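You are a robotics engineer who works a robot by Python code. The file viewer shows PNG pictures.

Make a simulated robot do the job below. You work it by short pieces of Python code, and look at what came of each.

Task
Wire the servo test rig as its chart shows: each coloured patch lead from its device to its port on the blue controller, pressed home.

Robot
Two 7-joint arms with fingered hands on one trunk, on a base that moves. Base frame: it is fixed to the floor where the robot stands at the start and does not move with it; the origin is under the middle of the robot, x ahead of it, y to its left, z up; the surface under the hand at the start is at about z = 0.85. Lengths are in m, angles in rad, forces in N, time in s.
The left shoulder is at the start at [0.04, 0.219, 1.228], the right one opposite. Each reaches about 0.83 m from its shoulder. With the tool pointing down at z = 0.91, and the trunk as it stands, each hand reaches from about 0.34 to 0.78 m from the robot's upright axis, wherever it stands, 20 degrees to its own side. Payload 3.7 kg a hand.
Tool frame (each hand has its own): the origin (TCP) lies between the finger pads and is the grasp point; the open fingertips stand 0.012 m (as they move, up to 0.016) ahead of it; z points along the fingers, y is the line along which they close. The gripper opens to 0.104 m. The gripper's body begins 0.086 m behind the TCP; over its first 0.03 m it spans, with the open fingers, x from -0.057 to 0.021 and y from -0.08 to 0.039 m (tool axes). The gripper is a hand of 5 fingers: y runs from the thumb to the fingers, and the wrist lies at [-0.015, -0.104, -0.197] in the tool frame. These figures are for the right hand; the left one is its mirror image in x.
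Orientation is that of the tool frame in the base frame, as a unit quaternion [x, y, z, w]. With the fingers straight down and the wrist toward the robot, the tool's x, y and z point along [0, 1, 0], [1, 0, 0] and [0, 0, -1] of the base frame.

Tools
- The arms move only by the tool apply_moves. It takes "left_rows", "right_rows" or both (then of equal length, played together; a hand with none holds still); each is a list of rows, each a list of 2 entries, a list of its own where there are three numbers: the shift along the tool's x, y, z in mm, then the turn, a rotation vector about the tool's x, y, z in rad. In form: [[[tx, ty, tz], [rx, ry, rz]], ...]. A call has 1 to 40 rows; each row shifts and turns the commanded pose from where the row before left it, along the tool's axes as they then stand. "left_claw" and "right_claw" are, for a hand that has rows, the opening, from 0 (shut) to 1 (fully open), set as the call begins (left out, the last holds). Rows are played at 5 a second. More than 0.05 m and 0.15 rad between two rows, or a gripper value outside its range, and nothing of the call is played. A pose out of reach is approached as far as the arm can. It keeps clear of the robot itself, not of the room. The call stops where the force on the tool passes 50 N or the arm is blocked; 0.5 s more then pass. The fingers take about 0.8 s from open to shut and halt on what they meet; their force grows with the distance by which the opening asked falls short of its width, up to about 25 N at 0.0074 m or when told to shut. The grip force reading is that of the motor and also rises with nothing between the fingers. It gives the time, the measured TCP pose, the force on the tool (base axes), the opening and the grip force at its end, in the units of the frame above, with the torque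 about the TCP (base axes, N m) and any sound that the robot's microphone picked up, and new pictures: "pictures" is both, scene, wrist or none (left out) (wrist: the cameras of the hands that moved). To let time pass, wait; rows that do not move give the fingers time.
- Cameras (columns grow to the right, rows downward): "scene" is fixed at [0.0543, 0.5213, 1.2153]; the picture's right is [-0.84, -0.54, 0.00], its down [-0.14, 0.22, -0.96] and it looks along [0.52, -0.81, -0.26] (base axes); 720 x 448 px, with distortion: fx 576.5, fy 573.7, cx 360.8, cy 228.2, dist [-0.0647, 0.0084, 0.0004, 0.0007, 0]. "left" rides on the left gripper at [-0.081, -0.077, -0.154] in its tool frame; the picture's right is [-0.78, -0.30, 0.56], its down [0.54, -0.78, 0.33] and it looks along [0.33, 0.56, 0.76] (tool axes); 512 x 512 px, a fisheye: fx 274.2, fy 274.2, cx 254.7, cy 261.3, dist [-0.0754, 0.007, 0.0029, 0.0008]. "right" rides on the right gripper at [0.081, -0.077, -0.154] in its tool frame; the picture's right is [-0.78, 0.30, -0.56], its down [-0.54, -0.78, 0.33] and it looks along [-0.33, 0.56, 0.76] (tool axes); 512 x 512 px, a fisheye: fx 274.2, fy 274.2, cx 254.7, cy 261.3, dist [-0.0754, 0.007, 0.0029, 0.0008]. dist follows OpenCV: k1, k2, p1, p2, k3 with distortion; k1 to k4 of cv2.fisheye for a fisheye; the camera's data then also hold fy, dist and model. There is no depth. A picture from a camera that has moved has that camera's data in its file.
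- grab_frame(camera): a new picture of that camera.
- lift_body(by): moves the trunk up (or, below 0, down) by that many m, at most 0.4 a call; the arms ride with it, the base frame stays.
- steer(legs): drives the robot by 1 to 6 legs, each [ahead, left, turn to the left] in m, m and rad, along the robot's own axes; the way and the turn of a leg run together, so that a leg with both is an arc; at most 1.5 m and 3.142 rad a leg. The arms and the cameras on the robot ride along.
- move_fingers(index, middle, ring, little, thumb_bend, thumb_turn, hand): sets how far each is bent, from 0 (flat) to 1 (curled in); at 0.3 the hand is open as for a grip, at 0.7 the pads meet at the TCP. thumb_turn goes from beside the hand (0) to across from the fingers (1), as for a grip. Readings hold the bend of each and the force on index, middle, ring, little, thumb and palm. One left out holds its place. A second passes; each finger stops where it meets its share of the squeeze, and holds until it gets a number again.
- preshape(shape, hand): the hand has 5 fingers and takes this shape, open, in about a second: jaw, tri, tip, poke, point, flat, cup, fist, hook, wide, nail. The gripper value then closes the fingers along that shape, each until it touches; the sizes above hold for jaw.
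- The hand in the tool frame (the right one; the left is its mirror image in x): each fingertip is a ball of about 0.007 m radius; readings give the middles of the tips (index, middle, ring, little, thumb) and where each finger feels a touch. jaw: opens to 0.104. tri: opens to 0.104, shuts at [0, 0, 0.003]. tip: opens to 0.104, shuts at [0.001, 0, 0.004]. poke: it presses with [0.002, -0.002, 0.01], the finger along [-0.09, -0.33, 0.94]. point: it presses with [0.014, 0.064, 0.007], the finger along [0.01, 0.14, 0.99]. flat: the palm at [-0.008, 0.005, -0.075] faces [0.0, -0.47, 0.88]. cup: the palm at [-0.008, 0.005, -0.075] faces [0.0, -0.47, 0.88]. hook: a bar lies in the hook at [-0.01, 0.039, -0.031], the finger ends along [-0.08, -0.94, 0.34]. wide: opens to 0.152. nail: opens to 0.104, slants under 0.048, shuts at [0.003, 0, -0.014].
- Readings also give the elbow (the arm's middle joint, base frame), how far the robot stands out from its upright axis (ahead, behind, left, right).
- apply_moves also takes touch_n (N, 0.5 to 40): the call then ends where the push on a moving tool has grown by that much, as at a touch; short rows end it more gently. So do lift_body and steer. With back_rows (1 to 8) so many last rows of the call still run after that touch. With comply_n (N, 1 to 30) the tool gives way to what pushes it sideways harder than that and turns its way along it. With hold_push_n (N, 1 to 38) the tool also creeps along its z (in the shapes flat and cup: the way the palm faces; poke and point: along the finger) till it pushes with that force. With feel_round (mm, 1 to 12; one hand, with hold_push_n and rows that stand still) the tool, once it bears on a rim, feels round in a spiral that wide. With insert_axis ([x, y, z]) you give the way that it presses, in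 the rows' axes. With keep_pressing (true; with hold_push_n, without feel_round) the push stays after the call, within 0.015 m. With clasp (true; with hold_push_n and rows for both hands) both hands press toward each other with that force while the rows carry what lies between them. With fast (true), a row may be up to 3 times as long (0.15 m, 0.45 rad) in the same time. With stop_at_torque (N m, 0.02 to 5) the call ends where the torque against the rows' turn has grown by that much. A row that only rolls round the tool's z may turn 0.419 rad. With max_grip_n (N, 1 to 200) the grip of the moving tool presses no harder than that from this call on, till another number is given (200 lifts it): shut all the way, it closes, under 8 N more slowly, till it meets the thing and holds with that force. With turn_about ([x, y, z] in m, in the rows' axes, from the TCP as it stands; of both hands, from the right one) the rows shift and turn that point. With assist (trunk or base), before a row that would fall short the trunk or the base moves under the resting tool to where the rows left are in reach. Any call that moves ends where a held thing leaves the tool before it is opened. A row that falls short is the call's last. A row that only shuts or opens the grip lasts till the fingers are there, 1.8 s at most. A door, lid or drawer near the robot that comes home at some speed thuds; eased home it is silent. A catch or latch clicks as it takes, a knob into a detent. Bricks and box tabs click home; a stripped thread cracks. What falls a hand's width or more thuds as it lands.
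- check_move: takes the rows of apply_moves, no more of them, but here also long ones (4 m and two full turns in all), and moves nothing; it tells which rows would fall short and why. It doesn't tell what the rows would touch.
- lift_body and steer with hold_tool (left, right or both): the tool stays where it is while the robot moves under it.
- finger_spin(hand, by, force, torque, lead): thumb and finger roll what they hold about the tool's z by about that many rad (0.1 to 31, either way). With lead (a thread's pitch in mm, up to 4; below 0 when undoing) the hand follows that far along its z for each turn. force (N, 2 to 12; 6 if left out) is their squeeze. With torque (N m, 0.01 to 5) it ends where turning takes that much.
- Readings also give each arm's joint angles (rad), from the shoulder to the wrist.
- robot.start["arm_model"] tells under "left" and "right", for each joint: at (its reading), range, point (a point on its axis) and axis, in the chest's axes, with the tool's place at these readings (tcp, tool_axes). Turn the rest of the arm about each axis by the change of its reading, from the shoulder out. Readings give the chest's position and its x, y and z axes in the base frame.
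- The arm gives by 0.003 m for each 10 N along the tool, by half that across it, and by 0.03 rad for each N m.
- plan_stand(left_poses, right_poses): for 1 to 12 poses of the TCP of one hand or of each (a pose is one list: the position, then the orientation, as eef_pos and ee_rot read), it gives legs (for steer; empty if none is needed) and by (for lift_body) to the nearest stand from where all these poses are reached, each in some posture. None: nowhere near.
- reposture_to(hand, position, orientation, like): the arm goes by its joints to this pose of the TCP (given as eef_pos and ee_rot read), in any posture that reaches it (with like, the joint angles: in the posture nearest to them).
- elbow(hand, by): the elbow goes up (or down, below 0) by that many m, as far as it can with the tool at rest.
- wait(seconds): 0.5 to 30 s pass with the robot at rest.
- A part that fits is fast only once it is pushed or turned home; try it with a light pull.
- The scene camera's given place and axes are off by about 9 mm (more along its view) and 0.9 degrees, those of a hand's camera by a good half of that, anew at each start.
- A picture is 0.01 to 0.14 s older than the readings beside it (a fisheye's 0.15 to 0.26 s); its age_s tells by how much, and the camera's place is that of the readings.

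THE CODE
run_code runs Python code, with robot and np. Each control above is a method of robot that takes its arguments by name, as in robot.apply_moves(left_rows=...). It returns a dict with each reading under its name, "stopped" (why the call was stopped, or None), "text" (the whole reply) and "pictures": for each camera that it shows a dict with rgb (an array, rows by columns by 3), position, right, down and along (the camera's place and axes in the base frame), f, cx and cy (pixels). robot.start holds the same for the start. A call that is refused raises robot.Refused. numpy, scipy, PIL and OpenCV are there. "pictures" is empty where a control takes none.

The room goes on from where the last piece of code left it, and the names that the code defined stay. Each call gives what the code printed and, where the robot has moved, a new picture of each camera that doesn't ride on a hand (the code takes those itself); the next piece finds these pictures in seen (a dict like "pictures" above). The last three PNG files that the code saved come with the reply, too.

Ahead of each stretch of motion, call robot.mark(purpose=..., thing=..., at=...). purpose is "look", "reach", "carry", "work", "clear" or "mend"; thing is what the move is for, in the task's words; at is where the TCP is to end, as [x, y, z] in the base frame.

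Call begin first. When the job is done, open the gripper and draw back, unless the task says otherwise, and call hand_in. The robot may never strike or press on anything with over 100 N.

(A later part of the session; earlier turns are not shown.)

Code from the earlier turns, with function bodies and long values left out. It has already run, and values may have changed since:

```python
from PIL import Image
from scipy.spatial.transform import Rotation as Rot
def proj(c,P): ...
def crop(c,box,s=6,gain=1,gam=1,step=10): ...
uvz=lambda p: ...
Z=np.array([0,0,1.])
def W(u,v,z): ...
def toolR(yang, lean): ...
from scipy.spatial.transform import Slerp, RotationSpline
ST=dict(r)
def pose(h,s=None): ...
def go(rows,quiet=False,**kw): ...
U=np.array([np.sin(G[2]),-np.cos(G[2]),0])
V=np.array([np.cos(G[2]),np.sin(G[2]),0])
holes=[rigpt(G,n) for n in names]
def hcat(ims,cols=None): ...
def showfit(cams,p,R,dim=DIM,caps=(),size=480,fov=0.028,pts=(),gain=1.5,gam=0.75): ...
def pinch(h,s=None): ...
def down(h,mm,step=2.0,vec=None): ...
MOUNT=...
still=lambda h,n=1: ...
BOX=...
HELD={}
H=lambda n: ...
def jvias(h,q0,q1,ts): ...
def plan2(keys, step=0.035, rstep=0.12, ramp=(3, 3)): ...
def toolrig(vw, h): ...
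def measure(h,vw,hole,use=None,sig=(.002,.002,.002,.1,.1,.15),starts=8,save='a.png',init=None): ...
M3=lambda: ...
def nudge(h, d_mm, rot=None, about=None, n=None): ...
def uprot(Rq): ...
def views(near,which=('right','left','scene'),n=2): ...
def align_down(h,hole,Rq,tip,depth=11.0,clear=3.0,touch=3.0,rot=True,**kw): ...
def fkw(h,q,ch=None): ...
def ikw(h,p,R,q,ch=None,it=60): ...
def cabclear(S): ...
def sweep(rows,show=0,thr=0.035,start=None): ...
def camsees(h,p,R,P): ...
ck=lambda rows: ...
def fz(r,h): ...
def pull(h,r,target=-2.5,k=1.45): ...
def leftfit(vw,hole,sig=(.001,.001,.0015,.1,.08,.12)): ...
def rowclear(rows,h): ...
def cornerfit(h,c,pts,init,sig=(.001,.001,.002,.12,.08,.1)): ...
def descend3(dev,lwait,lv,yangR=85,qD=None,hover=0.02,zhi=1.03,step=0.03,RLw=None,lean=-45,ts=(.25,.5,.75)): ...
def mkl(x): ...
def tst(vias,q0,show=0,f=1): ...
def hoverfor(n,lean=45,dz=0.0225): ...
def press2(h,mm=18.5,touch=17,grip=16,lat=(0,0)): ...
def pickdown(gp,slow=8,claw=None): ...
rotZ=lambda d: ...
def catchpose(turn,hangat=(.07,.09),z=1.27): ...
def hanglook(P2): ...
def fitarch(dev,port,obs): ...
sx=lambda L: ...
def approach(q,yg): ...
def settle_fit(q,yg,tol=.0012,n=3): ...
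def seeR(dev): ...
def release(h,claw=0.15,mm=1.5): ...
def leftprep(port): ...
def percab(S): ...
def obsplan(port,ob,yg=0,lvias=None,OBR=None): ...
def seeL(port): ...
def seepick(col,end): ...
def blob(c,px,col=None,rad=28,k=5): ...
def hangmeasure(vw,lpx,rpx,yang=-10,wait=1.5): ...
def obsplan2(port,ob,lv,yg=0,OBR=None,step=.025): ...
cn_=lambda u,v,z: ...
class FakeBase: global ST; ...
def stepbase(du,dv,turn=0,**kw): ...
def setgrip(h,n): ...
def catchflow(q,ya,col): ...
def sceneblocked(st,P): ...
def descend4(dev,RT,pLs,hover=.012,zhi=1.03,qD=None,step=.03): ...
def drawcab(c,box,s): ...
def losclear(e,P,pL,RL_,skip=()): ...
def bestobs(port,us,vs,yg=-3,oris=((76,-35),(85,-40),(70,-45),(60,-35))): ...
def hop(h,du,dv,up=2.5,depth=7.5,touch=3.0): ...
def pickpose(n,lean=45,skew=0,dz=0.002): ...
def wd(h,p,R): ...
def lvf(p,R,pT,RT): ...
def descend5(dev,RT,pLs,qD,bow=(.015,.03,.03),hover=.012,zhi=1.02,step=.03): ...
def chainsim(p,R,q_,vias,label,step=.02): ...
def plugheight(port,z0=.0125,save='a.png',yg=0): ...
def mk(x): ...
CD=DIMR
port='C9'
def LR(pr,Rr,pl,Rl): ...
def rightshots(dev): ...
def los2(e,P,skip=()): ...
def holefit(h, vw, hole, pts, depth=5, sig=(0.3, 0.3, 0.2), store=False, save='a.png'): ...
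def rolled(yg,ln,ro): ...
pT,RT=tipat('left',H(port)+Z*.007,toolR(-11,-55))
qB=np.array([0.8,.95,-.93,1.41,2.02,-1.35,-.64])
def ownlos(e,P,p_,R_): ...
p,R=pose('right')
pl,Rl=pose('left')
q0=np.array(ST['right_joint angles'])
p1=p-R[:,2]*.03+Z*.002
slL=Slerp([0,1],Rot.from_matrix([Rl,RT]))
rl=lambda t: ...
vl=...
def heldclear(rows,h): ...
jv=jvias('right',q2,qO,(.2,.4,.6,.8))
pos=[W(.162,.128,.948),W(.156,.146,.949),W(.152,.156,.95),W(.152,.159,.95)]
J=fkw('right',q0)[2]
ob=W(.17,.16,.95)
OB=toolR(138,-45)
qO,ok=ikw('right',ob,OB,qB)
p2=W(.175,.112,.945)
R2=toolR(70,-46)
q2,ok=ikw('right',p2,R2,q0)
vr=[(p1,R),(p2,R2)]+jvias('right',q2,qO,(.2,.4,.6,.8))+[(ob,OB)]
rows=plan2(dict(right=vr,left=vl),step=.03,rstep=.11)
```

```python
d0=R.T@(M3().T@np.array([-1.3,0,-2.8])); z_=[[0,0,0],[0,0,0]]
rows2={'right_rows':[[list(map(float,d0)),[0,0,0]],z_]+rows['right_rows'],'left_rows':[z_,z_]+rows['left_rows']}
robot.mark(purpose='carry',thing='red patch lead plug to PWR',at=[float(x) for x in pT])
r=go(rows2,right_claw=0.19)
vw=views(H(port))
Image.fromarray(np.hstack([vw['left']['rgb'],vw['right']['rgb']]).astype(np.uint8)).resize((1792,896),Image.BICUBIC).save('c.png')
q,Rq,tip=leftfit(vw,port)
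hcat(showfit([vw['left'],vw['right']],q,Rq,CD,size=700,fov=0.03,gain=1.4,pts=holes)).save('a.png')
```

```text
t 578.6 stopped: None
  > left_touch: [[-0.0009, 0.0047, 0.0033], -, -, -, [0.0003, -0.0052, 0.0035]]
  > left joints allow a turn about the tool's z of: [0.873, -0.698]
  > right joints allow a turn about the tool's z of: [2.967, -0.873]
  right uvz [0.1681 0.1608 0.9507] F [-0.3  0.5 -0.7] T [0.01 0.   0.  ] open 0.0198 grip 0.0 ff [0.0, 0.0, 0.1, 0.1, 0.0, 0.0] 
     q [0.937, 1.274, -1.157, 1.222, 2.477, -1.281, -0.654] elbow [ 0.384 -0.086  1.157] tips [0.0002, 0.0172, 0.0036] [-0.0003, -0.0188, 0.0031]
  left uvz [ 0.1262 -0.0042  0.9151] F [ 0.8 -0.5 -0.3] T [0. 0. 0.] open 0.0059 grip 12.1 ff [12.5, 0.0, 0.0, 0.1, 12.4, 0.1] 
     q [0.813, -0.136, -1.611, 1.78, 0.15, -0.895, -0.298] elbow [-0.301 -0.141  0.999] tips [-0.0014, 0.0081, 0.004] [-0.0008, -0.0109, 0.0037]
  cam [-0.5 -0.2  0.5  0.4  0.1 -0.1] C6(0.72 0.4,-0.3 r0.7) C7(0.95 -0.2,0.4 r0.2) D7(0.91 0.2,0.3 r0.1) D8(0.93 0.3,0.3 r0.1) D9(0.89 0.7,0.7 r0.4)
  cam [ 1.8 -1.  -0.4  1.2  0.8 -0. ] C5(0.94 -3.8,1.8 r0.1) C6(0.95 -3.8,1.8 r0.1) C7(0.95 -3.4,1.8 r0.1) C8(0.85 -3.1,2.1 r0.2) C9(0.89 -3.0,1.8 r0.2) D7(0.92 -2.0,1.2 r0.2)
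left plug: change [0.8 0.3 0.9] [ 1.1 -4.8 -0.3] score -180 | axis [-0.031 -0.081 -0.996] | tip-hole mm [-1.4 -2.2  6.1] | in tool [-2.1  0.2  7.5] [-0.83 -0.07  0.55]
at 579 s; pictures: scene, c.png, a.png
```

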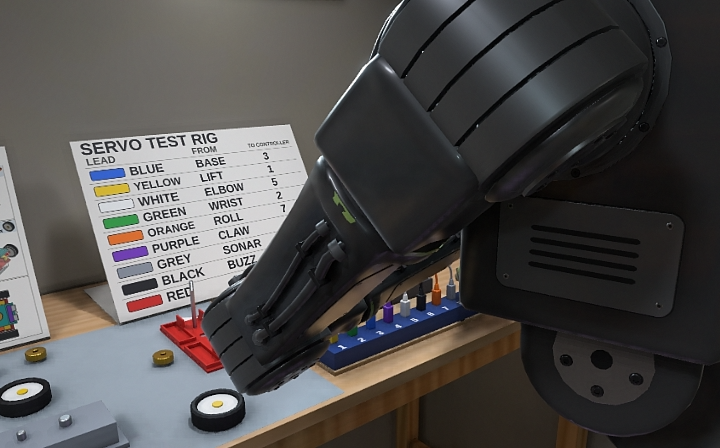

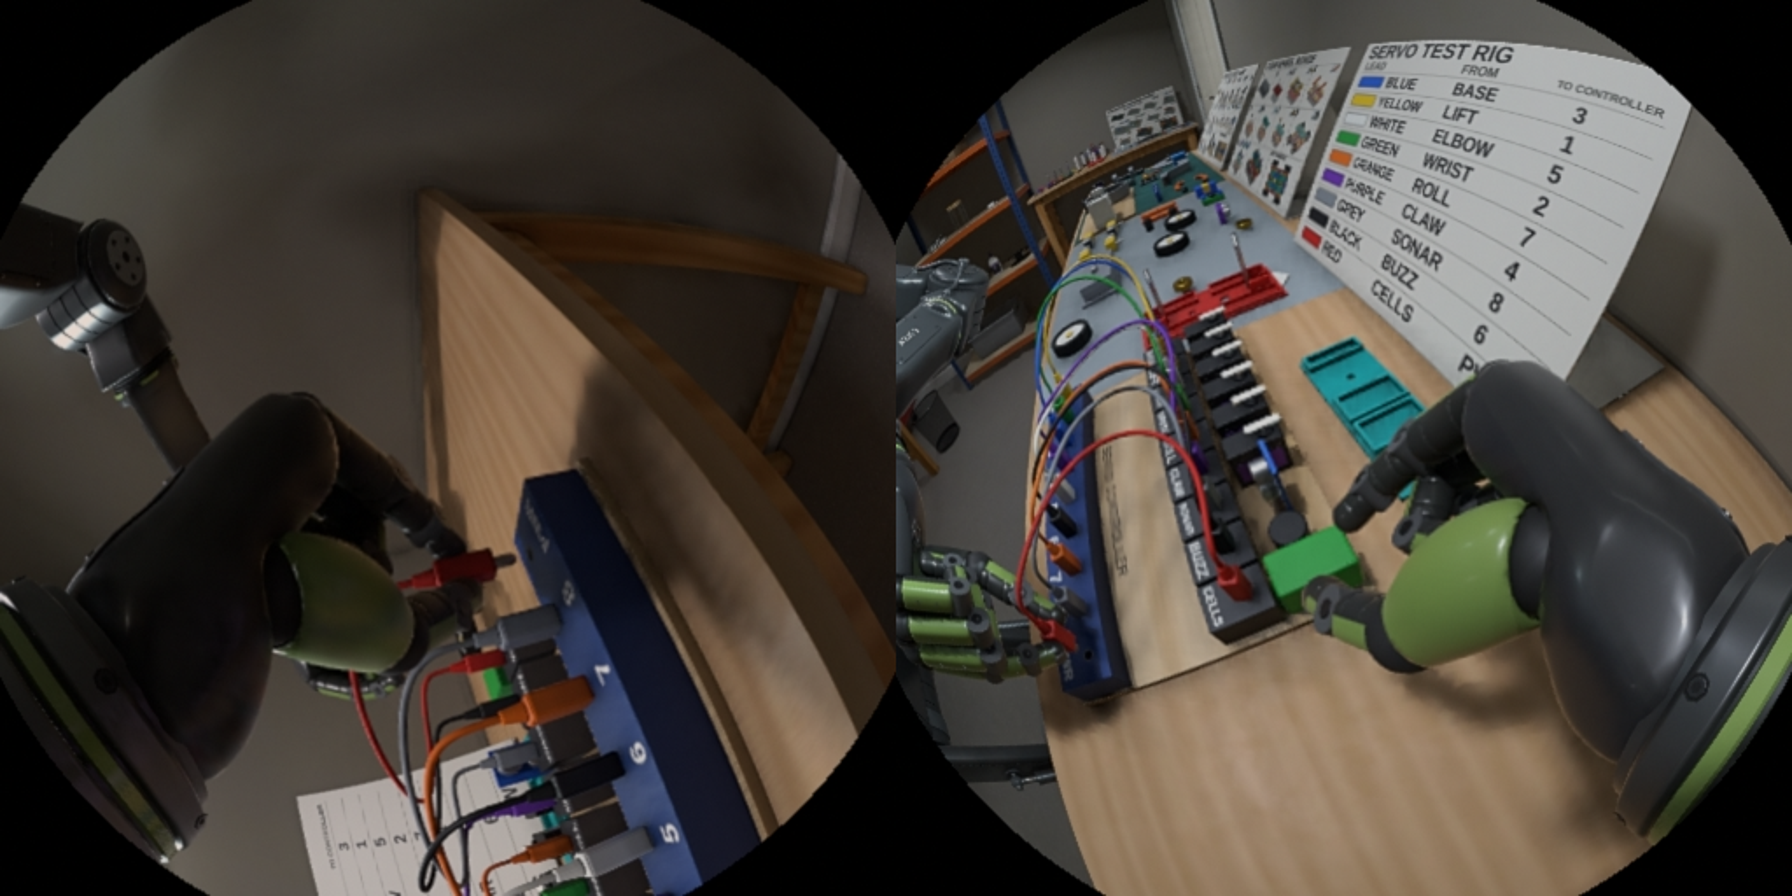

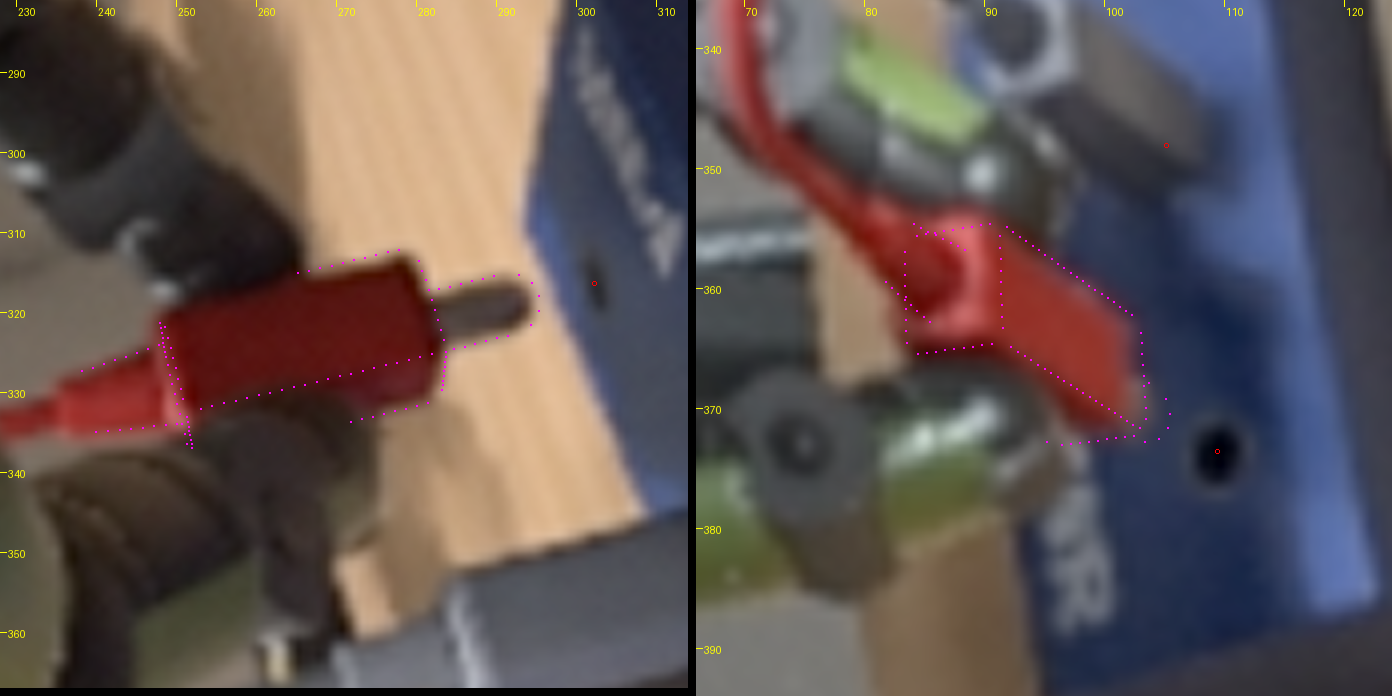

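```python
crop(vw['right'],(72,345,117,385),20,gain=1.5,step=5).save('b.png')
crop(vw['left'],(228,300,310,345),15,gain=1.5,step=5).save('c.png')
q,Rq,tip=measure('left',vw,port,use=['left','right'],sig=(.001,.001,.0015,.1,.08,.12),starts=6,save=None)
hcat(showfit([vw['left'],vw['right']],q,Rq,CD,size=700,fov=0.03,gain=1.4,pts=holes)).save('a.png')
```

```text
left plug: change [-1.2 -0.6 -0.2] [-0.2  0.1 -1.1] score -277 | axis [-0.028 -0.079 -0.996] | tip-hole mm [-2.1 -3.2  6.4] | in tool [-2.6 -0.3  6.5] [-0.83 -0.07  0.56]
at 579 s; pictures: b.png, c.png, a.png
```

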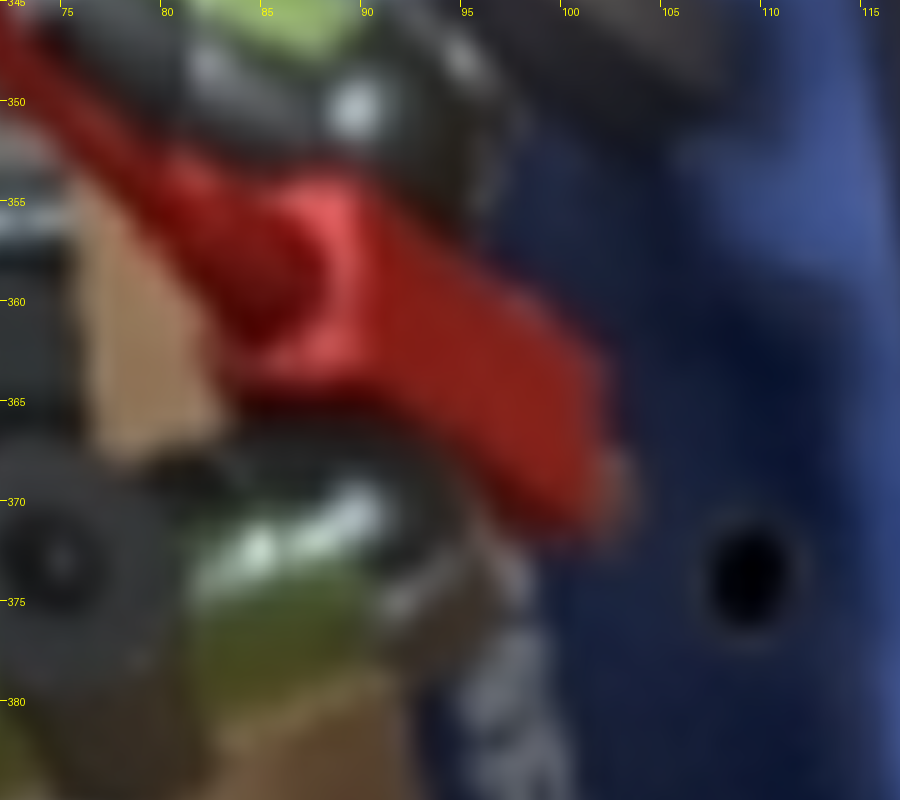

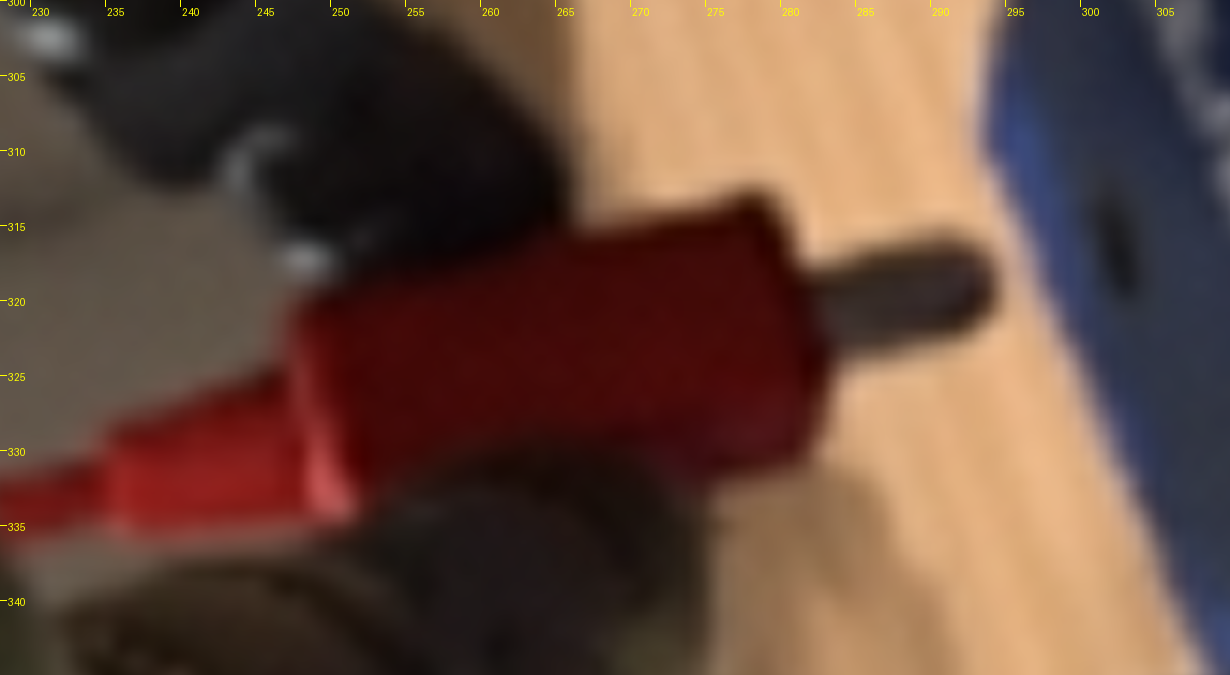

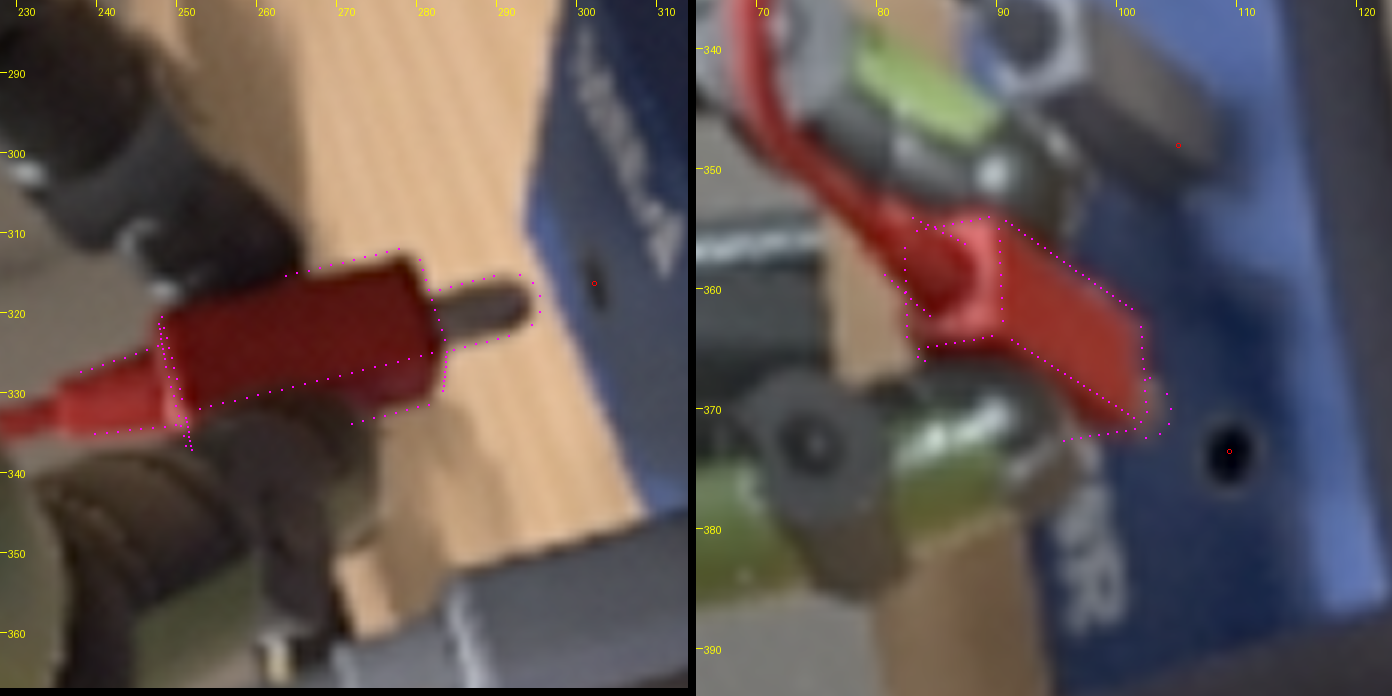

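```python
robot.mark(purpose='work',thing='red patch lead plug into PWR',at=[float(x) for x in pT-Z*.017])
r=align_down('left',port,Rq,tip,depth=6.0,clear=3.0,touch=3.0)
vw=views(H(port),('right','left'))
q,Rq,tip=measure('left',vw,port,use=['left','right'],sig=(.001,.001,.0015,.1,.08,.12),starts=6,save=None)
hcat(showfit([vw['left'],vw['right']],q,Rq,CD,size=700,fov=0.03,gain=1.4,pts=holes)).save('a.png')
print(uvz(pose('left')[0]),np.round(M3()@ST['left_contact_force'],1))
```

```text
t 581.1 stopped: stopped in row 9 (left hand): the force on the tool changed by as much as was asked; the commanded pose now lies on the row's line, as far along as the tool got
  > left_touch: [[-0.0011, 0.0052, 0.0043], -, -, -, [0.0004, -0.0061, 0.003]]
  > left joints allow a turn about the tool's z of: [0.873, -0.524]
  > stopped in row 9 (left hand): the force on the tool changed by as much as was asked; the commanded pose now lies on the row's line, as far along as the tool got
  left uvz [ 0.1285 -0.0027  0.9044] F [-0.1 -0.3  0.9] T [-0.03  0.01 -0.02] open 0.0059 grip 11.7 ff [12.1, 0.0, 0.0, 0.1, 12.5, 0.0] 
     q [0.705, -0.113, -1.6, 1.756, 0.005, -0.822, -0.351] elbow [-0.304 -0.169  0.976] tips [-0.0014, 0.0081, 0.004] [-0.0008, -0.0109, 0.0037]
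tip now (by arm) mm [ 1.2  0.  -4.7]
  cam [-0.4  0.   0.4  0.   0.1 -0.1] C6(0.72 0.3,-0.6 r0.7) C7(0.95 -0.2,0.1 r0.2) D7(0.90 0.2,0.1 r0.1) D8(0.94 0.2,-0.1 r0.1) D9(0.89 0.7,0.3 r0.4)
  cam [ 0.8 -1.6 -0.3  0.3  1.6 -0.1] C6(0.94 -2.4,2.2 r0.2) C7(0.95 -2.4,2.2 r0.1) C8(0.79 -2.2,3.1 r0.6) C9(0.80 -1.9,2.6 r0.2) D7(0.79 -1.8,0.3 r1.0)
left plug: change [ 0.2  0.1 -0.3] [ 1.  -0.7  0.1] score -278 | axis [-0.018 -0.009 -1.   ] | tip-hole mm [ 0.5  0.4 -3.4] | in tool [-2.2 -0.2  6.5] [-0.83 -0.09  0.55]
[ 0.1275 -0.0021  0.9049] [-0.1 -0.3  0.9]
at 581 s; pictures: scene, a.png
```

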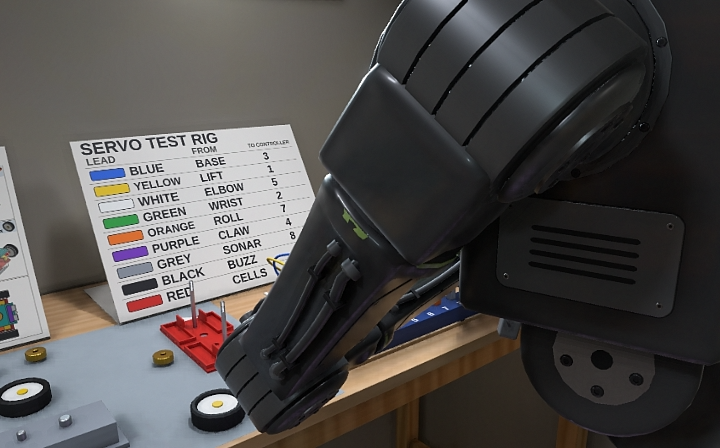

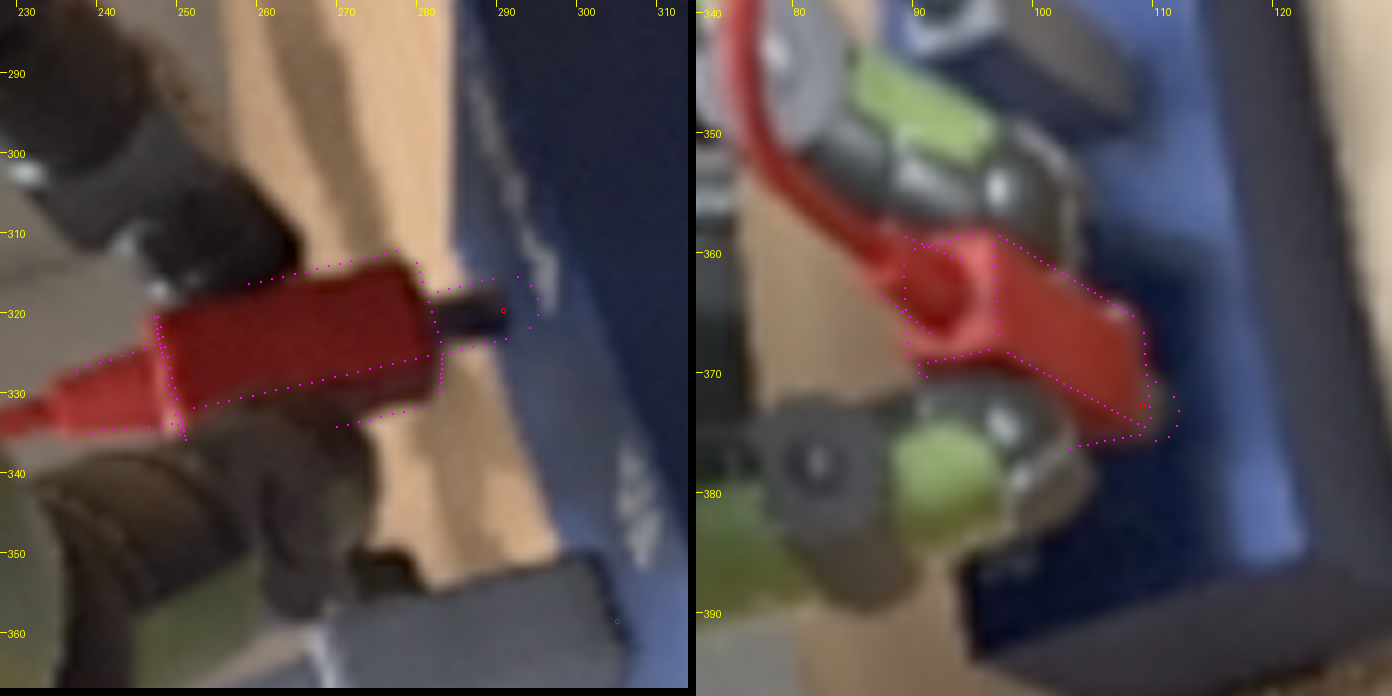

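```python
r=press2('left',mm=17.5,touch=19,grip=16,lat=(0,0))
vw=views(H(port),('right','left'))
q,Rq,tip=measure('left',vw,port,use=['left','right'],sig=(.002,.002,.002,.15,.15,.15),starts=8,save=None)
hcat(showfit([vw['left'],vw['right']],q,Rq,CD,size=700,fov=0.03,gain=1.4,pts=holes)).save('a.png')
print(uvz(pose('left')[0]),np.round(M3()@ST['left_contact_force'],1))
```

```text
t 584.2 stopped: None
  > left_mean force: [-0.87, 2.91, 14.52]
  > left_touch: [[-0.0009, 0.0049, 0.0047], -, -, -, [0.0049, -0.0038, 0.0021]]
  > right_mean force: [0.18, -0.12, -0.11]
  > left joints allow a turn about the tool's z of: [0.873, -0.524]
  left uvz [ 0.1301 -0.0053  0.8962] F [-2.6 -2.1 13.8] T [ 0.02 -0.08  0.05] open 0.0055 grip 15.9 ff [13.4, 0.1, 0.1, 0.1, 17.1, 0.0] 
     q [0.677, -0.11, -1.607, 1.731, -0.031, -0.784, -0.346] elbow [-0.303 -0.175  0.968] tips [-0.0014, 0.0087, 0.0041] [0.006, -0.0097, 0.0021]
went [ 2.6 -3.2 -8.7]
  cam [ 0.3 -0.7  0.6  1.1  1.1 -0.2] C7(0.96 -0.7,0.8 r0.1) D7(0.88 -0.8,0.9 r0.1) D8(0.94 -0.7,1.1 r0.1) D9(0.89 -0.6,1.3 r0.2)
  cam [ 0.3 -0.  -1.3  0.2  1.1  0.6] C6(0.95 -1.0,-1.3 r0.2) C7(0.95 -1.2,-1.3 r0.3) C8(0.86 -1.1,0.7 r1.4)
left plug: change [ 0.9  0.4 -6.5] [5.9 6.7 5.6] score -234 | axis [-0.087  0.132 -0.988] | tip-hole mm [ 1.1  2.3 -5.5] | in tool [3.6 0.7 3.7] [-0.75 -0.19  0.63]
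[ 0.1306 -0.0046  0.895 ] [-2.6 -2.1 13.8]
at 584 s; pictures: scene, a.png
```

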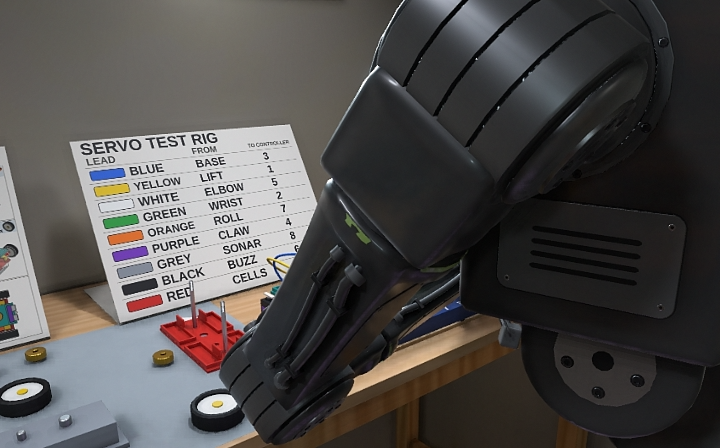

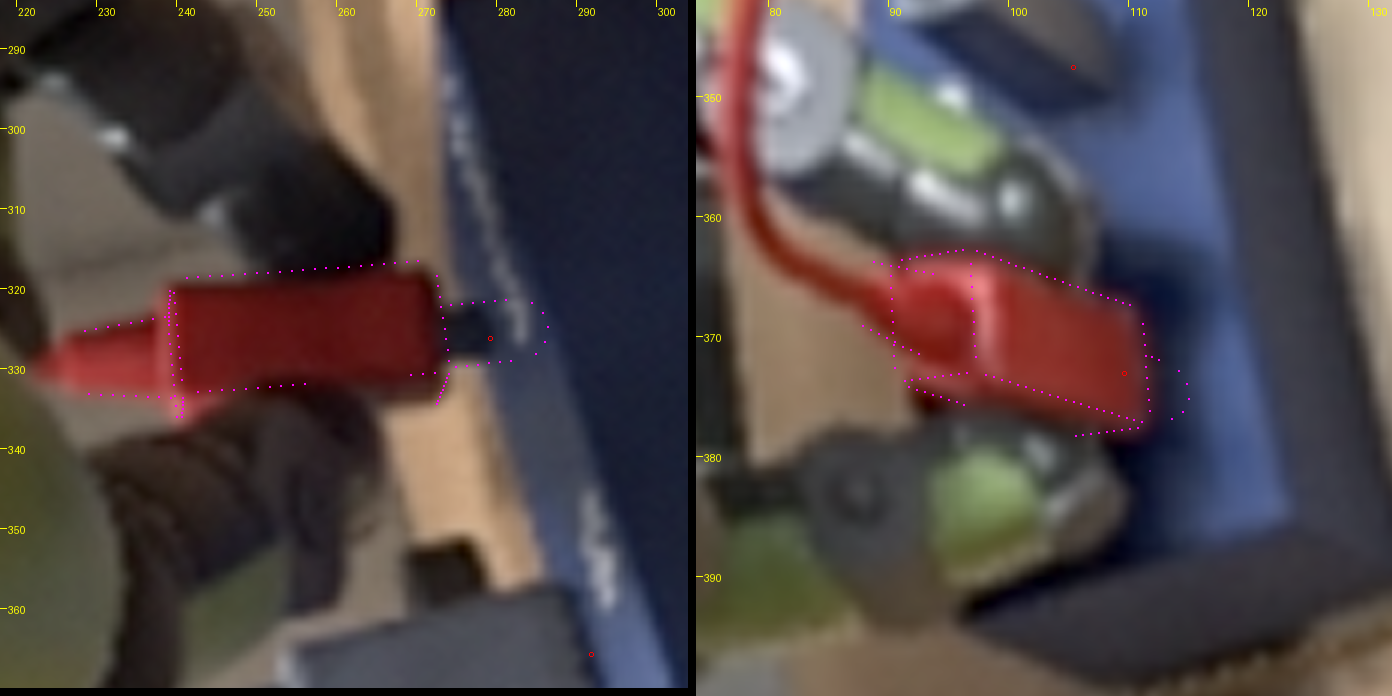

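```python
crop(vw['right'],(80,350,125,390),20,gain=1.5,step=5).save('b.png')
crop(vw['left'],(215,305,295,350),15,gain=1.7,step=5).save('c.png')
p,R=pose('left'); yh=R[:,1].copy(); yh[2]=0; yh/=np.linalg.norm(yh); axl=np.cross(-Z,yh); about=p+R@pinch('left')
print(np.round(M3()@R,2))
for ro in(4,8,12):
    rows=nudge('left',(-3,2,-5),axl*np.radians(ro),about,n=3); st=sweep(rows); print(ck(rows))
print(BOX)
```

```text
[[ 0.04  0.98  0.21]
 [ 0.55 -0.2   0.81]
 [ 0.83  0.08 -0.55]]
  rows 3 near: [(-0.0, 'l:ctrl', 'thumb', 2), (0.005, 'l:lead', 'grey', 'thumb', 2), (0.03, 'l:table', 'thumb', 2)]
  end left [ 0.64 -0.08 -1.59  1.72 -0.07 -0.69 -0.32] elbow [-0.31 -0.18  0.96] min margin 0.30
every row is in reach
  rows 3 near: [(-0.001, 'l:ctrl', 'thumb', 2), (0.005, 'l:lead', 'grey', 'thumb', 2), (0.029, 'l:table', 'thumb', 2)]
  end left [ 0.6  -0.05 -1.56  1.71 -0.1  -0.61 -0.29] elbow [-0.31 -0.19  0.95] min margin 0.31
every row is in reach
  rows 3 near: [(-0.001, 'l:ctrl', 'thumb', 2), (0.005, 'l:lead', 'grey', 'thumb', 2), (0.029, 'l:table', 'thumb', 2)]
  end left [ 0.56 -0.03 -1.54  1.7  -0.13 -0.53 -0.26] elbow [-0.32 -0.2   0.95] min margin 0.32
every row is in reach
{'table': (-1, 0.515, -0.075, 0.5, 0.82, 0.85), 'wall': (0.522, 1, -2, 2, 0, 3), 'ctrl': (-0.146, 0.146, -0.027, 0.014, 0.85, 0.88), 'dev': (-0.144, 0.144, 0.082, 0.122, 0.85, 0.88), 'servo': (-0.137, 0.041, 0.128, 0.158, 0.85, 0.8865), 'horn': (-0.131, 0.035, 0.146, 0.17, 0.85, 0.8975), 'sonar': (0.05, 0.078, 0.138, 0.154, 0.85, 0.902), 'bat': (0.115, 0.142, 0.126, 0.171, 0.85, 0.8855), 'wheel': (0.226, 0.282, 0.32, 0.377, 0.85, 0.87), 'axle': (-0.23, -0.17, 0.08, 0.2, 0.85, 0.935), 'chart0': (-0.31, 0.113, 0.305, 0.46, 0.85, 0.894), 'chart1': (-0.31, 0.113, 0.329, 0.46, 0.85, 0.938), 'chart2':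 (-0.31, 0.113, 0.353, 0.46, 0.85, 0.982), 'chart3': (-0.31, 0.113, 0.377, 0.46, 0.85, 1.026), 'chart4': (-0.31, 0.113, 0.401, 0.46, 0.85, 1.0699999999999998), 'chart5': (-0.31, 0.113, 0.425, 0.46, 0.85, 1.1139999999999999)}
at 584 s; pictures: scene, b.png, c.png
```

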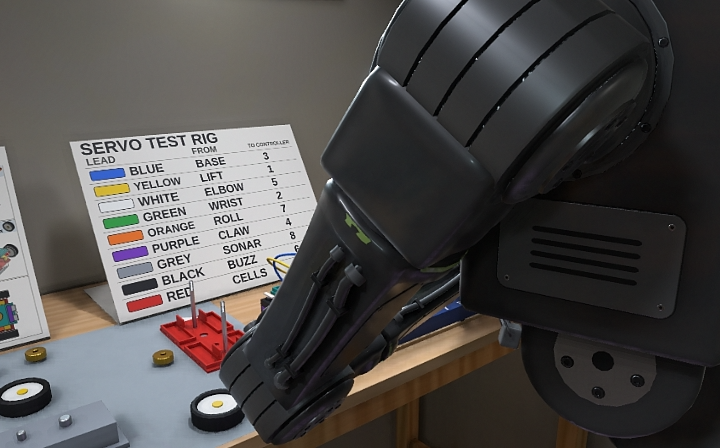

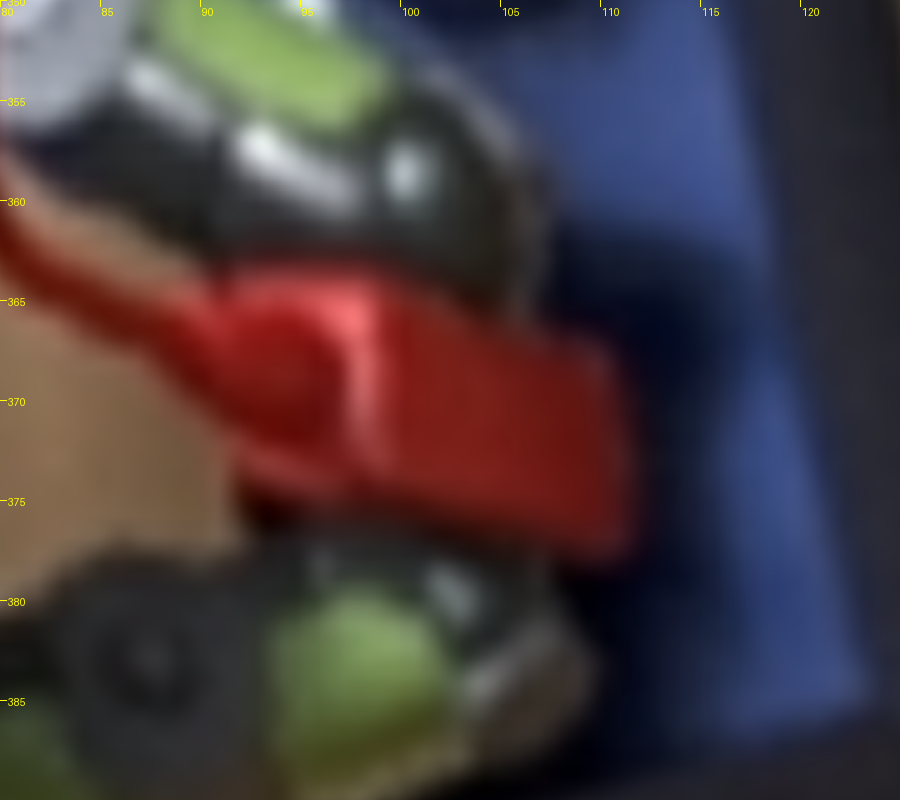

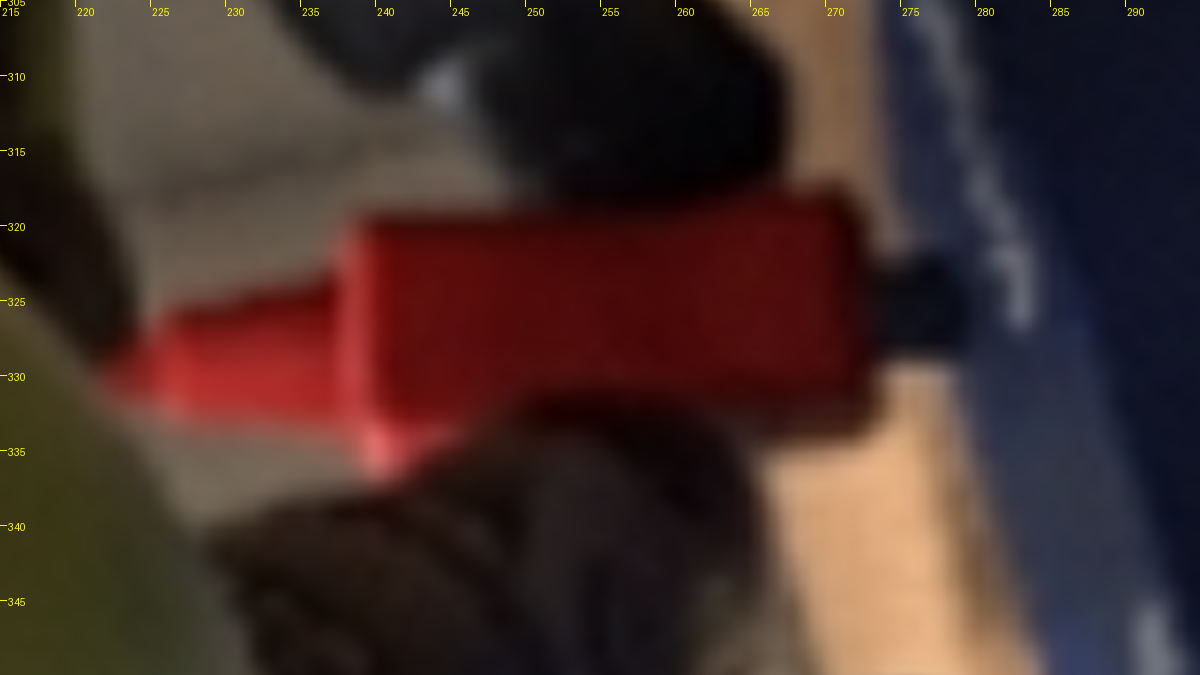

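```python
vw2={k:vw[k] for k in('left','right')}
pts=[('left','rear',(238.8,327.7),.5),('left','boot',(225.5,329.3),.5),('left','neck',(272.5,325.7),.5),('right','rear',(94.3,369.2),.4),('right','boot',(89.5,366.6),.6)]
q,Rq,tip=holefit('left',vw2,port,pts,sig=(.3,.3,.05))
p_,R_=toolrig(vw,'left'); print('tips',[np.round(M3()@(p_+R_@np.array(ST['left_fingertips'][i])-H(port))*1000,1) for i in(0,4)],'centre',np.round(M3()@(q-H(port))*1000,1))
```

```text
depth 4.9 resid [('l', 'rear', [0.1, 0.6]), ('l', 'boot', [0.7, -0.3]), ('l', 'neck', [-0.6, 0.2]), ('r', 'rear', [0.1, -0.2]), ('r', 'boot', [-0.5, 0.7])]
left axis [-0.166  0.015 -0.986] | tip-hole mm [-0.1 -0.2 -4.9] | in tool [4.2 1.2 3.6] [-0.82 -0.24  0.52] y [-0.21  0.97  0.12]
tips [array([10.6, -4.6, 12. ]), array([-7.5,  1.5, 17.8])] centre [ 3.4 -0.5 16.3]
at 584 s; pictures: a.png
```

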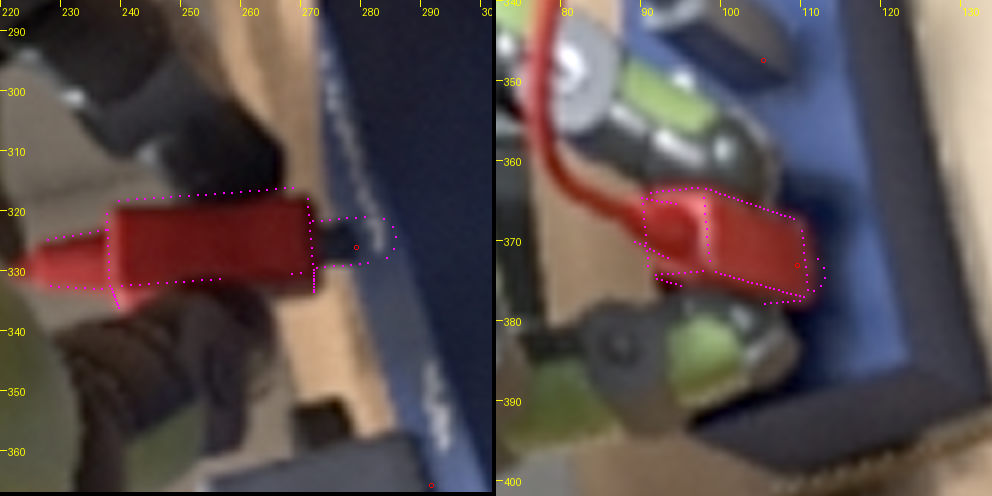

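```python
p,R=pose('left'); z0=uvz(p); about=H(port)-Z*.0025+(p-p_)
rv=uprot(Rq)*1.05
rows=nudge('left',(-.7,-.4,0),rv,about,n=4); rows['left_rows']+=down('left',3.0,1.5)['left_rows']+still('left',2)['left_rows']
st=sweep(rows); print(ck(rows))
robot.mark(purpose='mend',thing='red patch lead plug into PWR',at=[float(x) for x in p-Z*.004-U*.003])
r=go(rows,touch_n=7.0)
print('went',np.round((uvz(pose('left')[0])-z0)*1000,1))
vw=views(H(port),('right','left')); vw2=vw
crop(vw['right'],(80,350,125,390),20,gain=1.5,step=5).save('b.png')
crop(vw['left'],(215,305,295,350),15,gain=1.7,step=5).save('c.png')
p_,R_=toolrig(vw,'left'); print('tips',[np.round(M3()@(p_+R_@np.array(ST['left_fingertips'][i])-H(port))*1000,1) for i in(0,4)],'hole',proj(vw['left'],H(port)),proj(vw['right'],H(port)))
print(uvz(pose('left')[0]),np.round(M3()@ST['left_contact_force'],1))
```

```text
rows 8 near: [(0.001, 'l:ctrl', 'thumb', 5), (0.006, 'l:lead', 'grey', 'thumb', 3), (0.031, 'l:table', 'thumb', 5)]
  end left [ 0.57 -0.04 -1.55  1.72 -0.14 -0.57 -0.27] elbow [-0.32 -0.2   0.95] min margin 0.31
every row is in reach
t 586.2 stopped: None
  > left_mean force: [0.8, 0.47, 12.51]
  > left_touch: [[-0.0026, 0.0063, 0.0037], -, -, -, [0.0044, -0.0035, 0.002]]
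  > right_mean force: [0.21, 0.14, -0.19]
  > left joints allow a turn about the tool's z of: [1.222, -0.524]
  > heard: snap
  left uvz [ 0.1263 -0.0047  0.8923] F [-1.6  1.2 12.3] T [ 0.03 -0.03  0.  ] open 0.0046 grip 15.8 ff [15.0, 0.0, 0.0, 0.0, 17.6, 0.0] 
     q [0.574, -0.033, -1.552, 1.726, -0.138, -0.572, -0.278] elbow [-0.32  -0.205  0.948] tips [-0.002, 0.0094, 0.0051] [0.0051, -0.0077, 0.0025]
went [-4.3 -0.1 -2.7]
  cam [ 0.3 -0.6  0.6  1.   1.1 -0.1] C7(0.95 -0.7,0.8 r0.1) D7(0.90 -0.8,0.8 r0.1) D8(0.94 -0.7,0.9 r0.1) D9(0.88 -0.4,1.3 r0.4)
  cam [ 0.9 -1.1  0.1  0.9  1.  -0. ] C7(0.84 -1.7,1.9 r0.3) C8(0.90 -2.0,2.2 r0.3)
tips [array([ 7.9, -4.1,  9. ]), array([-9.8,  1.2, 11.9])] hole [273.6449 324.8809] [109.4751 373.243 ]
[ 0.1246 -0.0044  0.892 ] [-1.6  1.2 12.3]
at 586 s; pictures: scene, b.png, c.png
```

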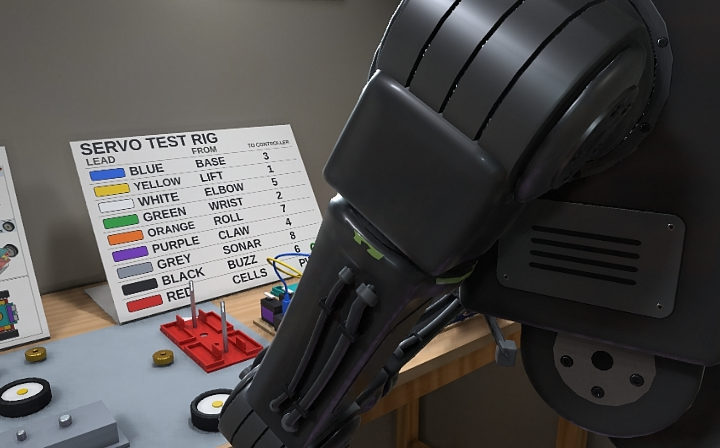

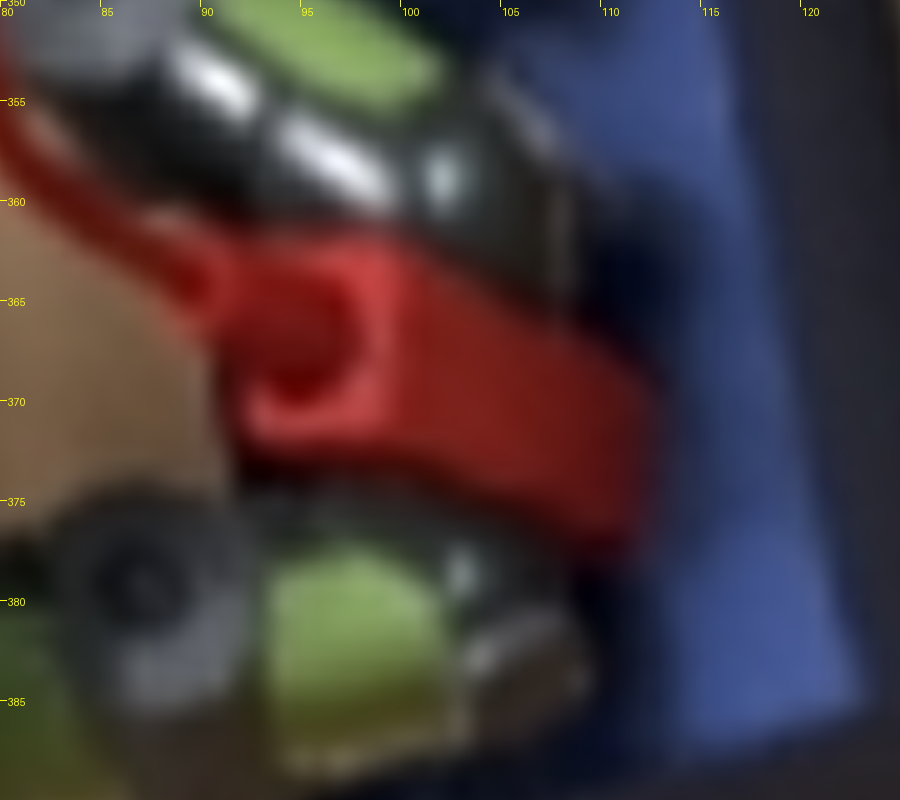

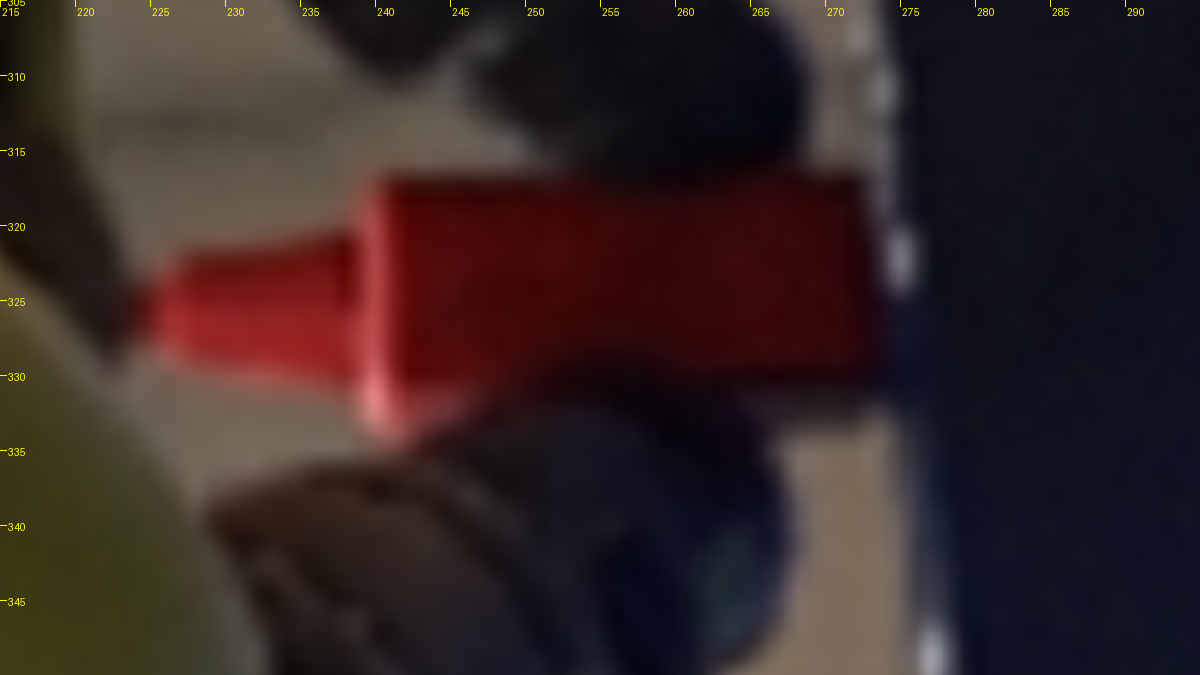

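```python
robot.mark(purpose='work',thing='red patch lead plug in PWR (light pull)',at=[float(x) for x in pose('left')[0]+Z*.004])
r=pull('left',r,target=-3.8,k=1.45)
print(uvz(pose('left')[0]),r['left_fingertips'][0],r['left_fingertips'][4],np.round(M3()@np.array(r['left_mean force']),1))
vw=views(H(port),('right','left'))
crop(vw['left'],(215,305,295,350),15,gain=1.7,step=5).save('c.png'); print(proj(vw['left'],H(port)))
```

```text
from 12.5 N up 11.0: force [-0.41, -1.13, -0.29] rose 3.1 []
  from -0.3 N up 2.4: force [-0.16, 0.23, -3.81] rose 4.1 []
[ 0.1257 -0.0032  0.8961] [-0.002, 0.0094, 0.0051] [0.0008, -0.0099, 0.0018] [-0.2 -0.2 -3.8]
  cam [ 0.4 -0.1  0.3  0.3  1.  -0.3] C7(0.94 -0.7,0.1 r0.1) D7(0.90 -0.7,0.3 r0.1) D8(0.93 -0.8,0.2 r0.1) D9(0.89 -0.6,0.3 r0.1)
  cam [ 0.9 -0.5  0.5  0.3  1.4  0.3] C6(0.89 -1.8,1.3 r0.2) C7(0.87 -1.9,1.2 r0.1) C8(0.85 -1.9,2.3 r1.2) C9(0.75 -2.0,-0.7 r1.7)
[279.3764 321.3757]
at 589 s; pictures: scene, c.png
```

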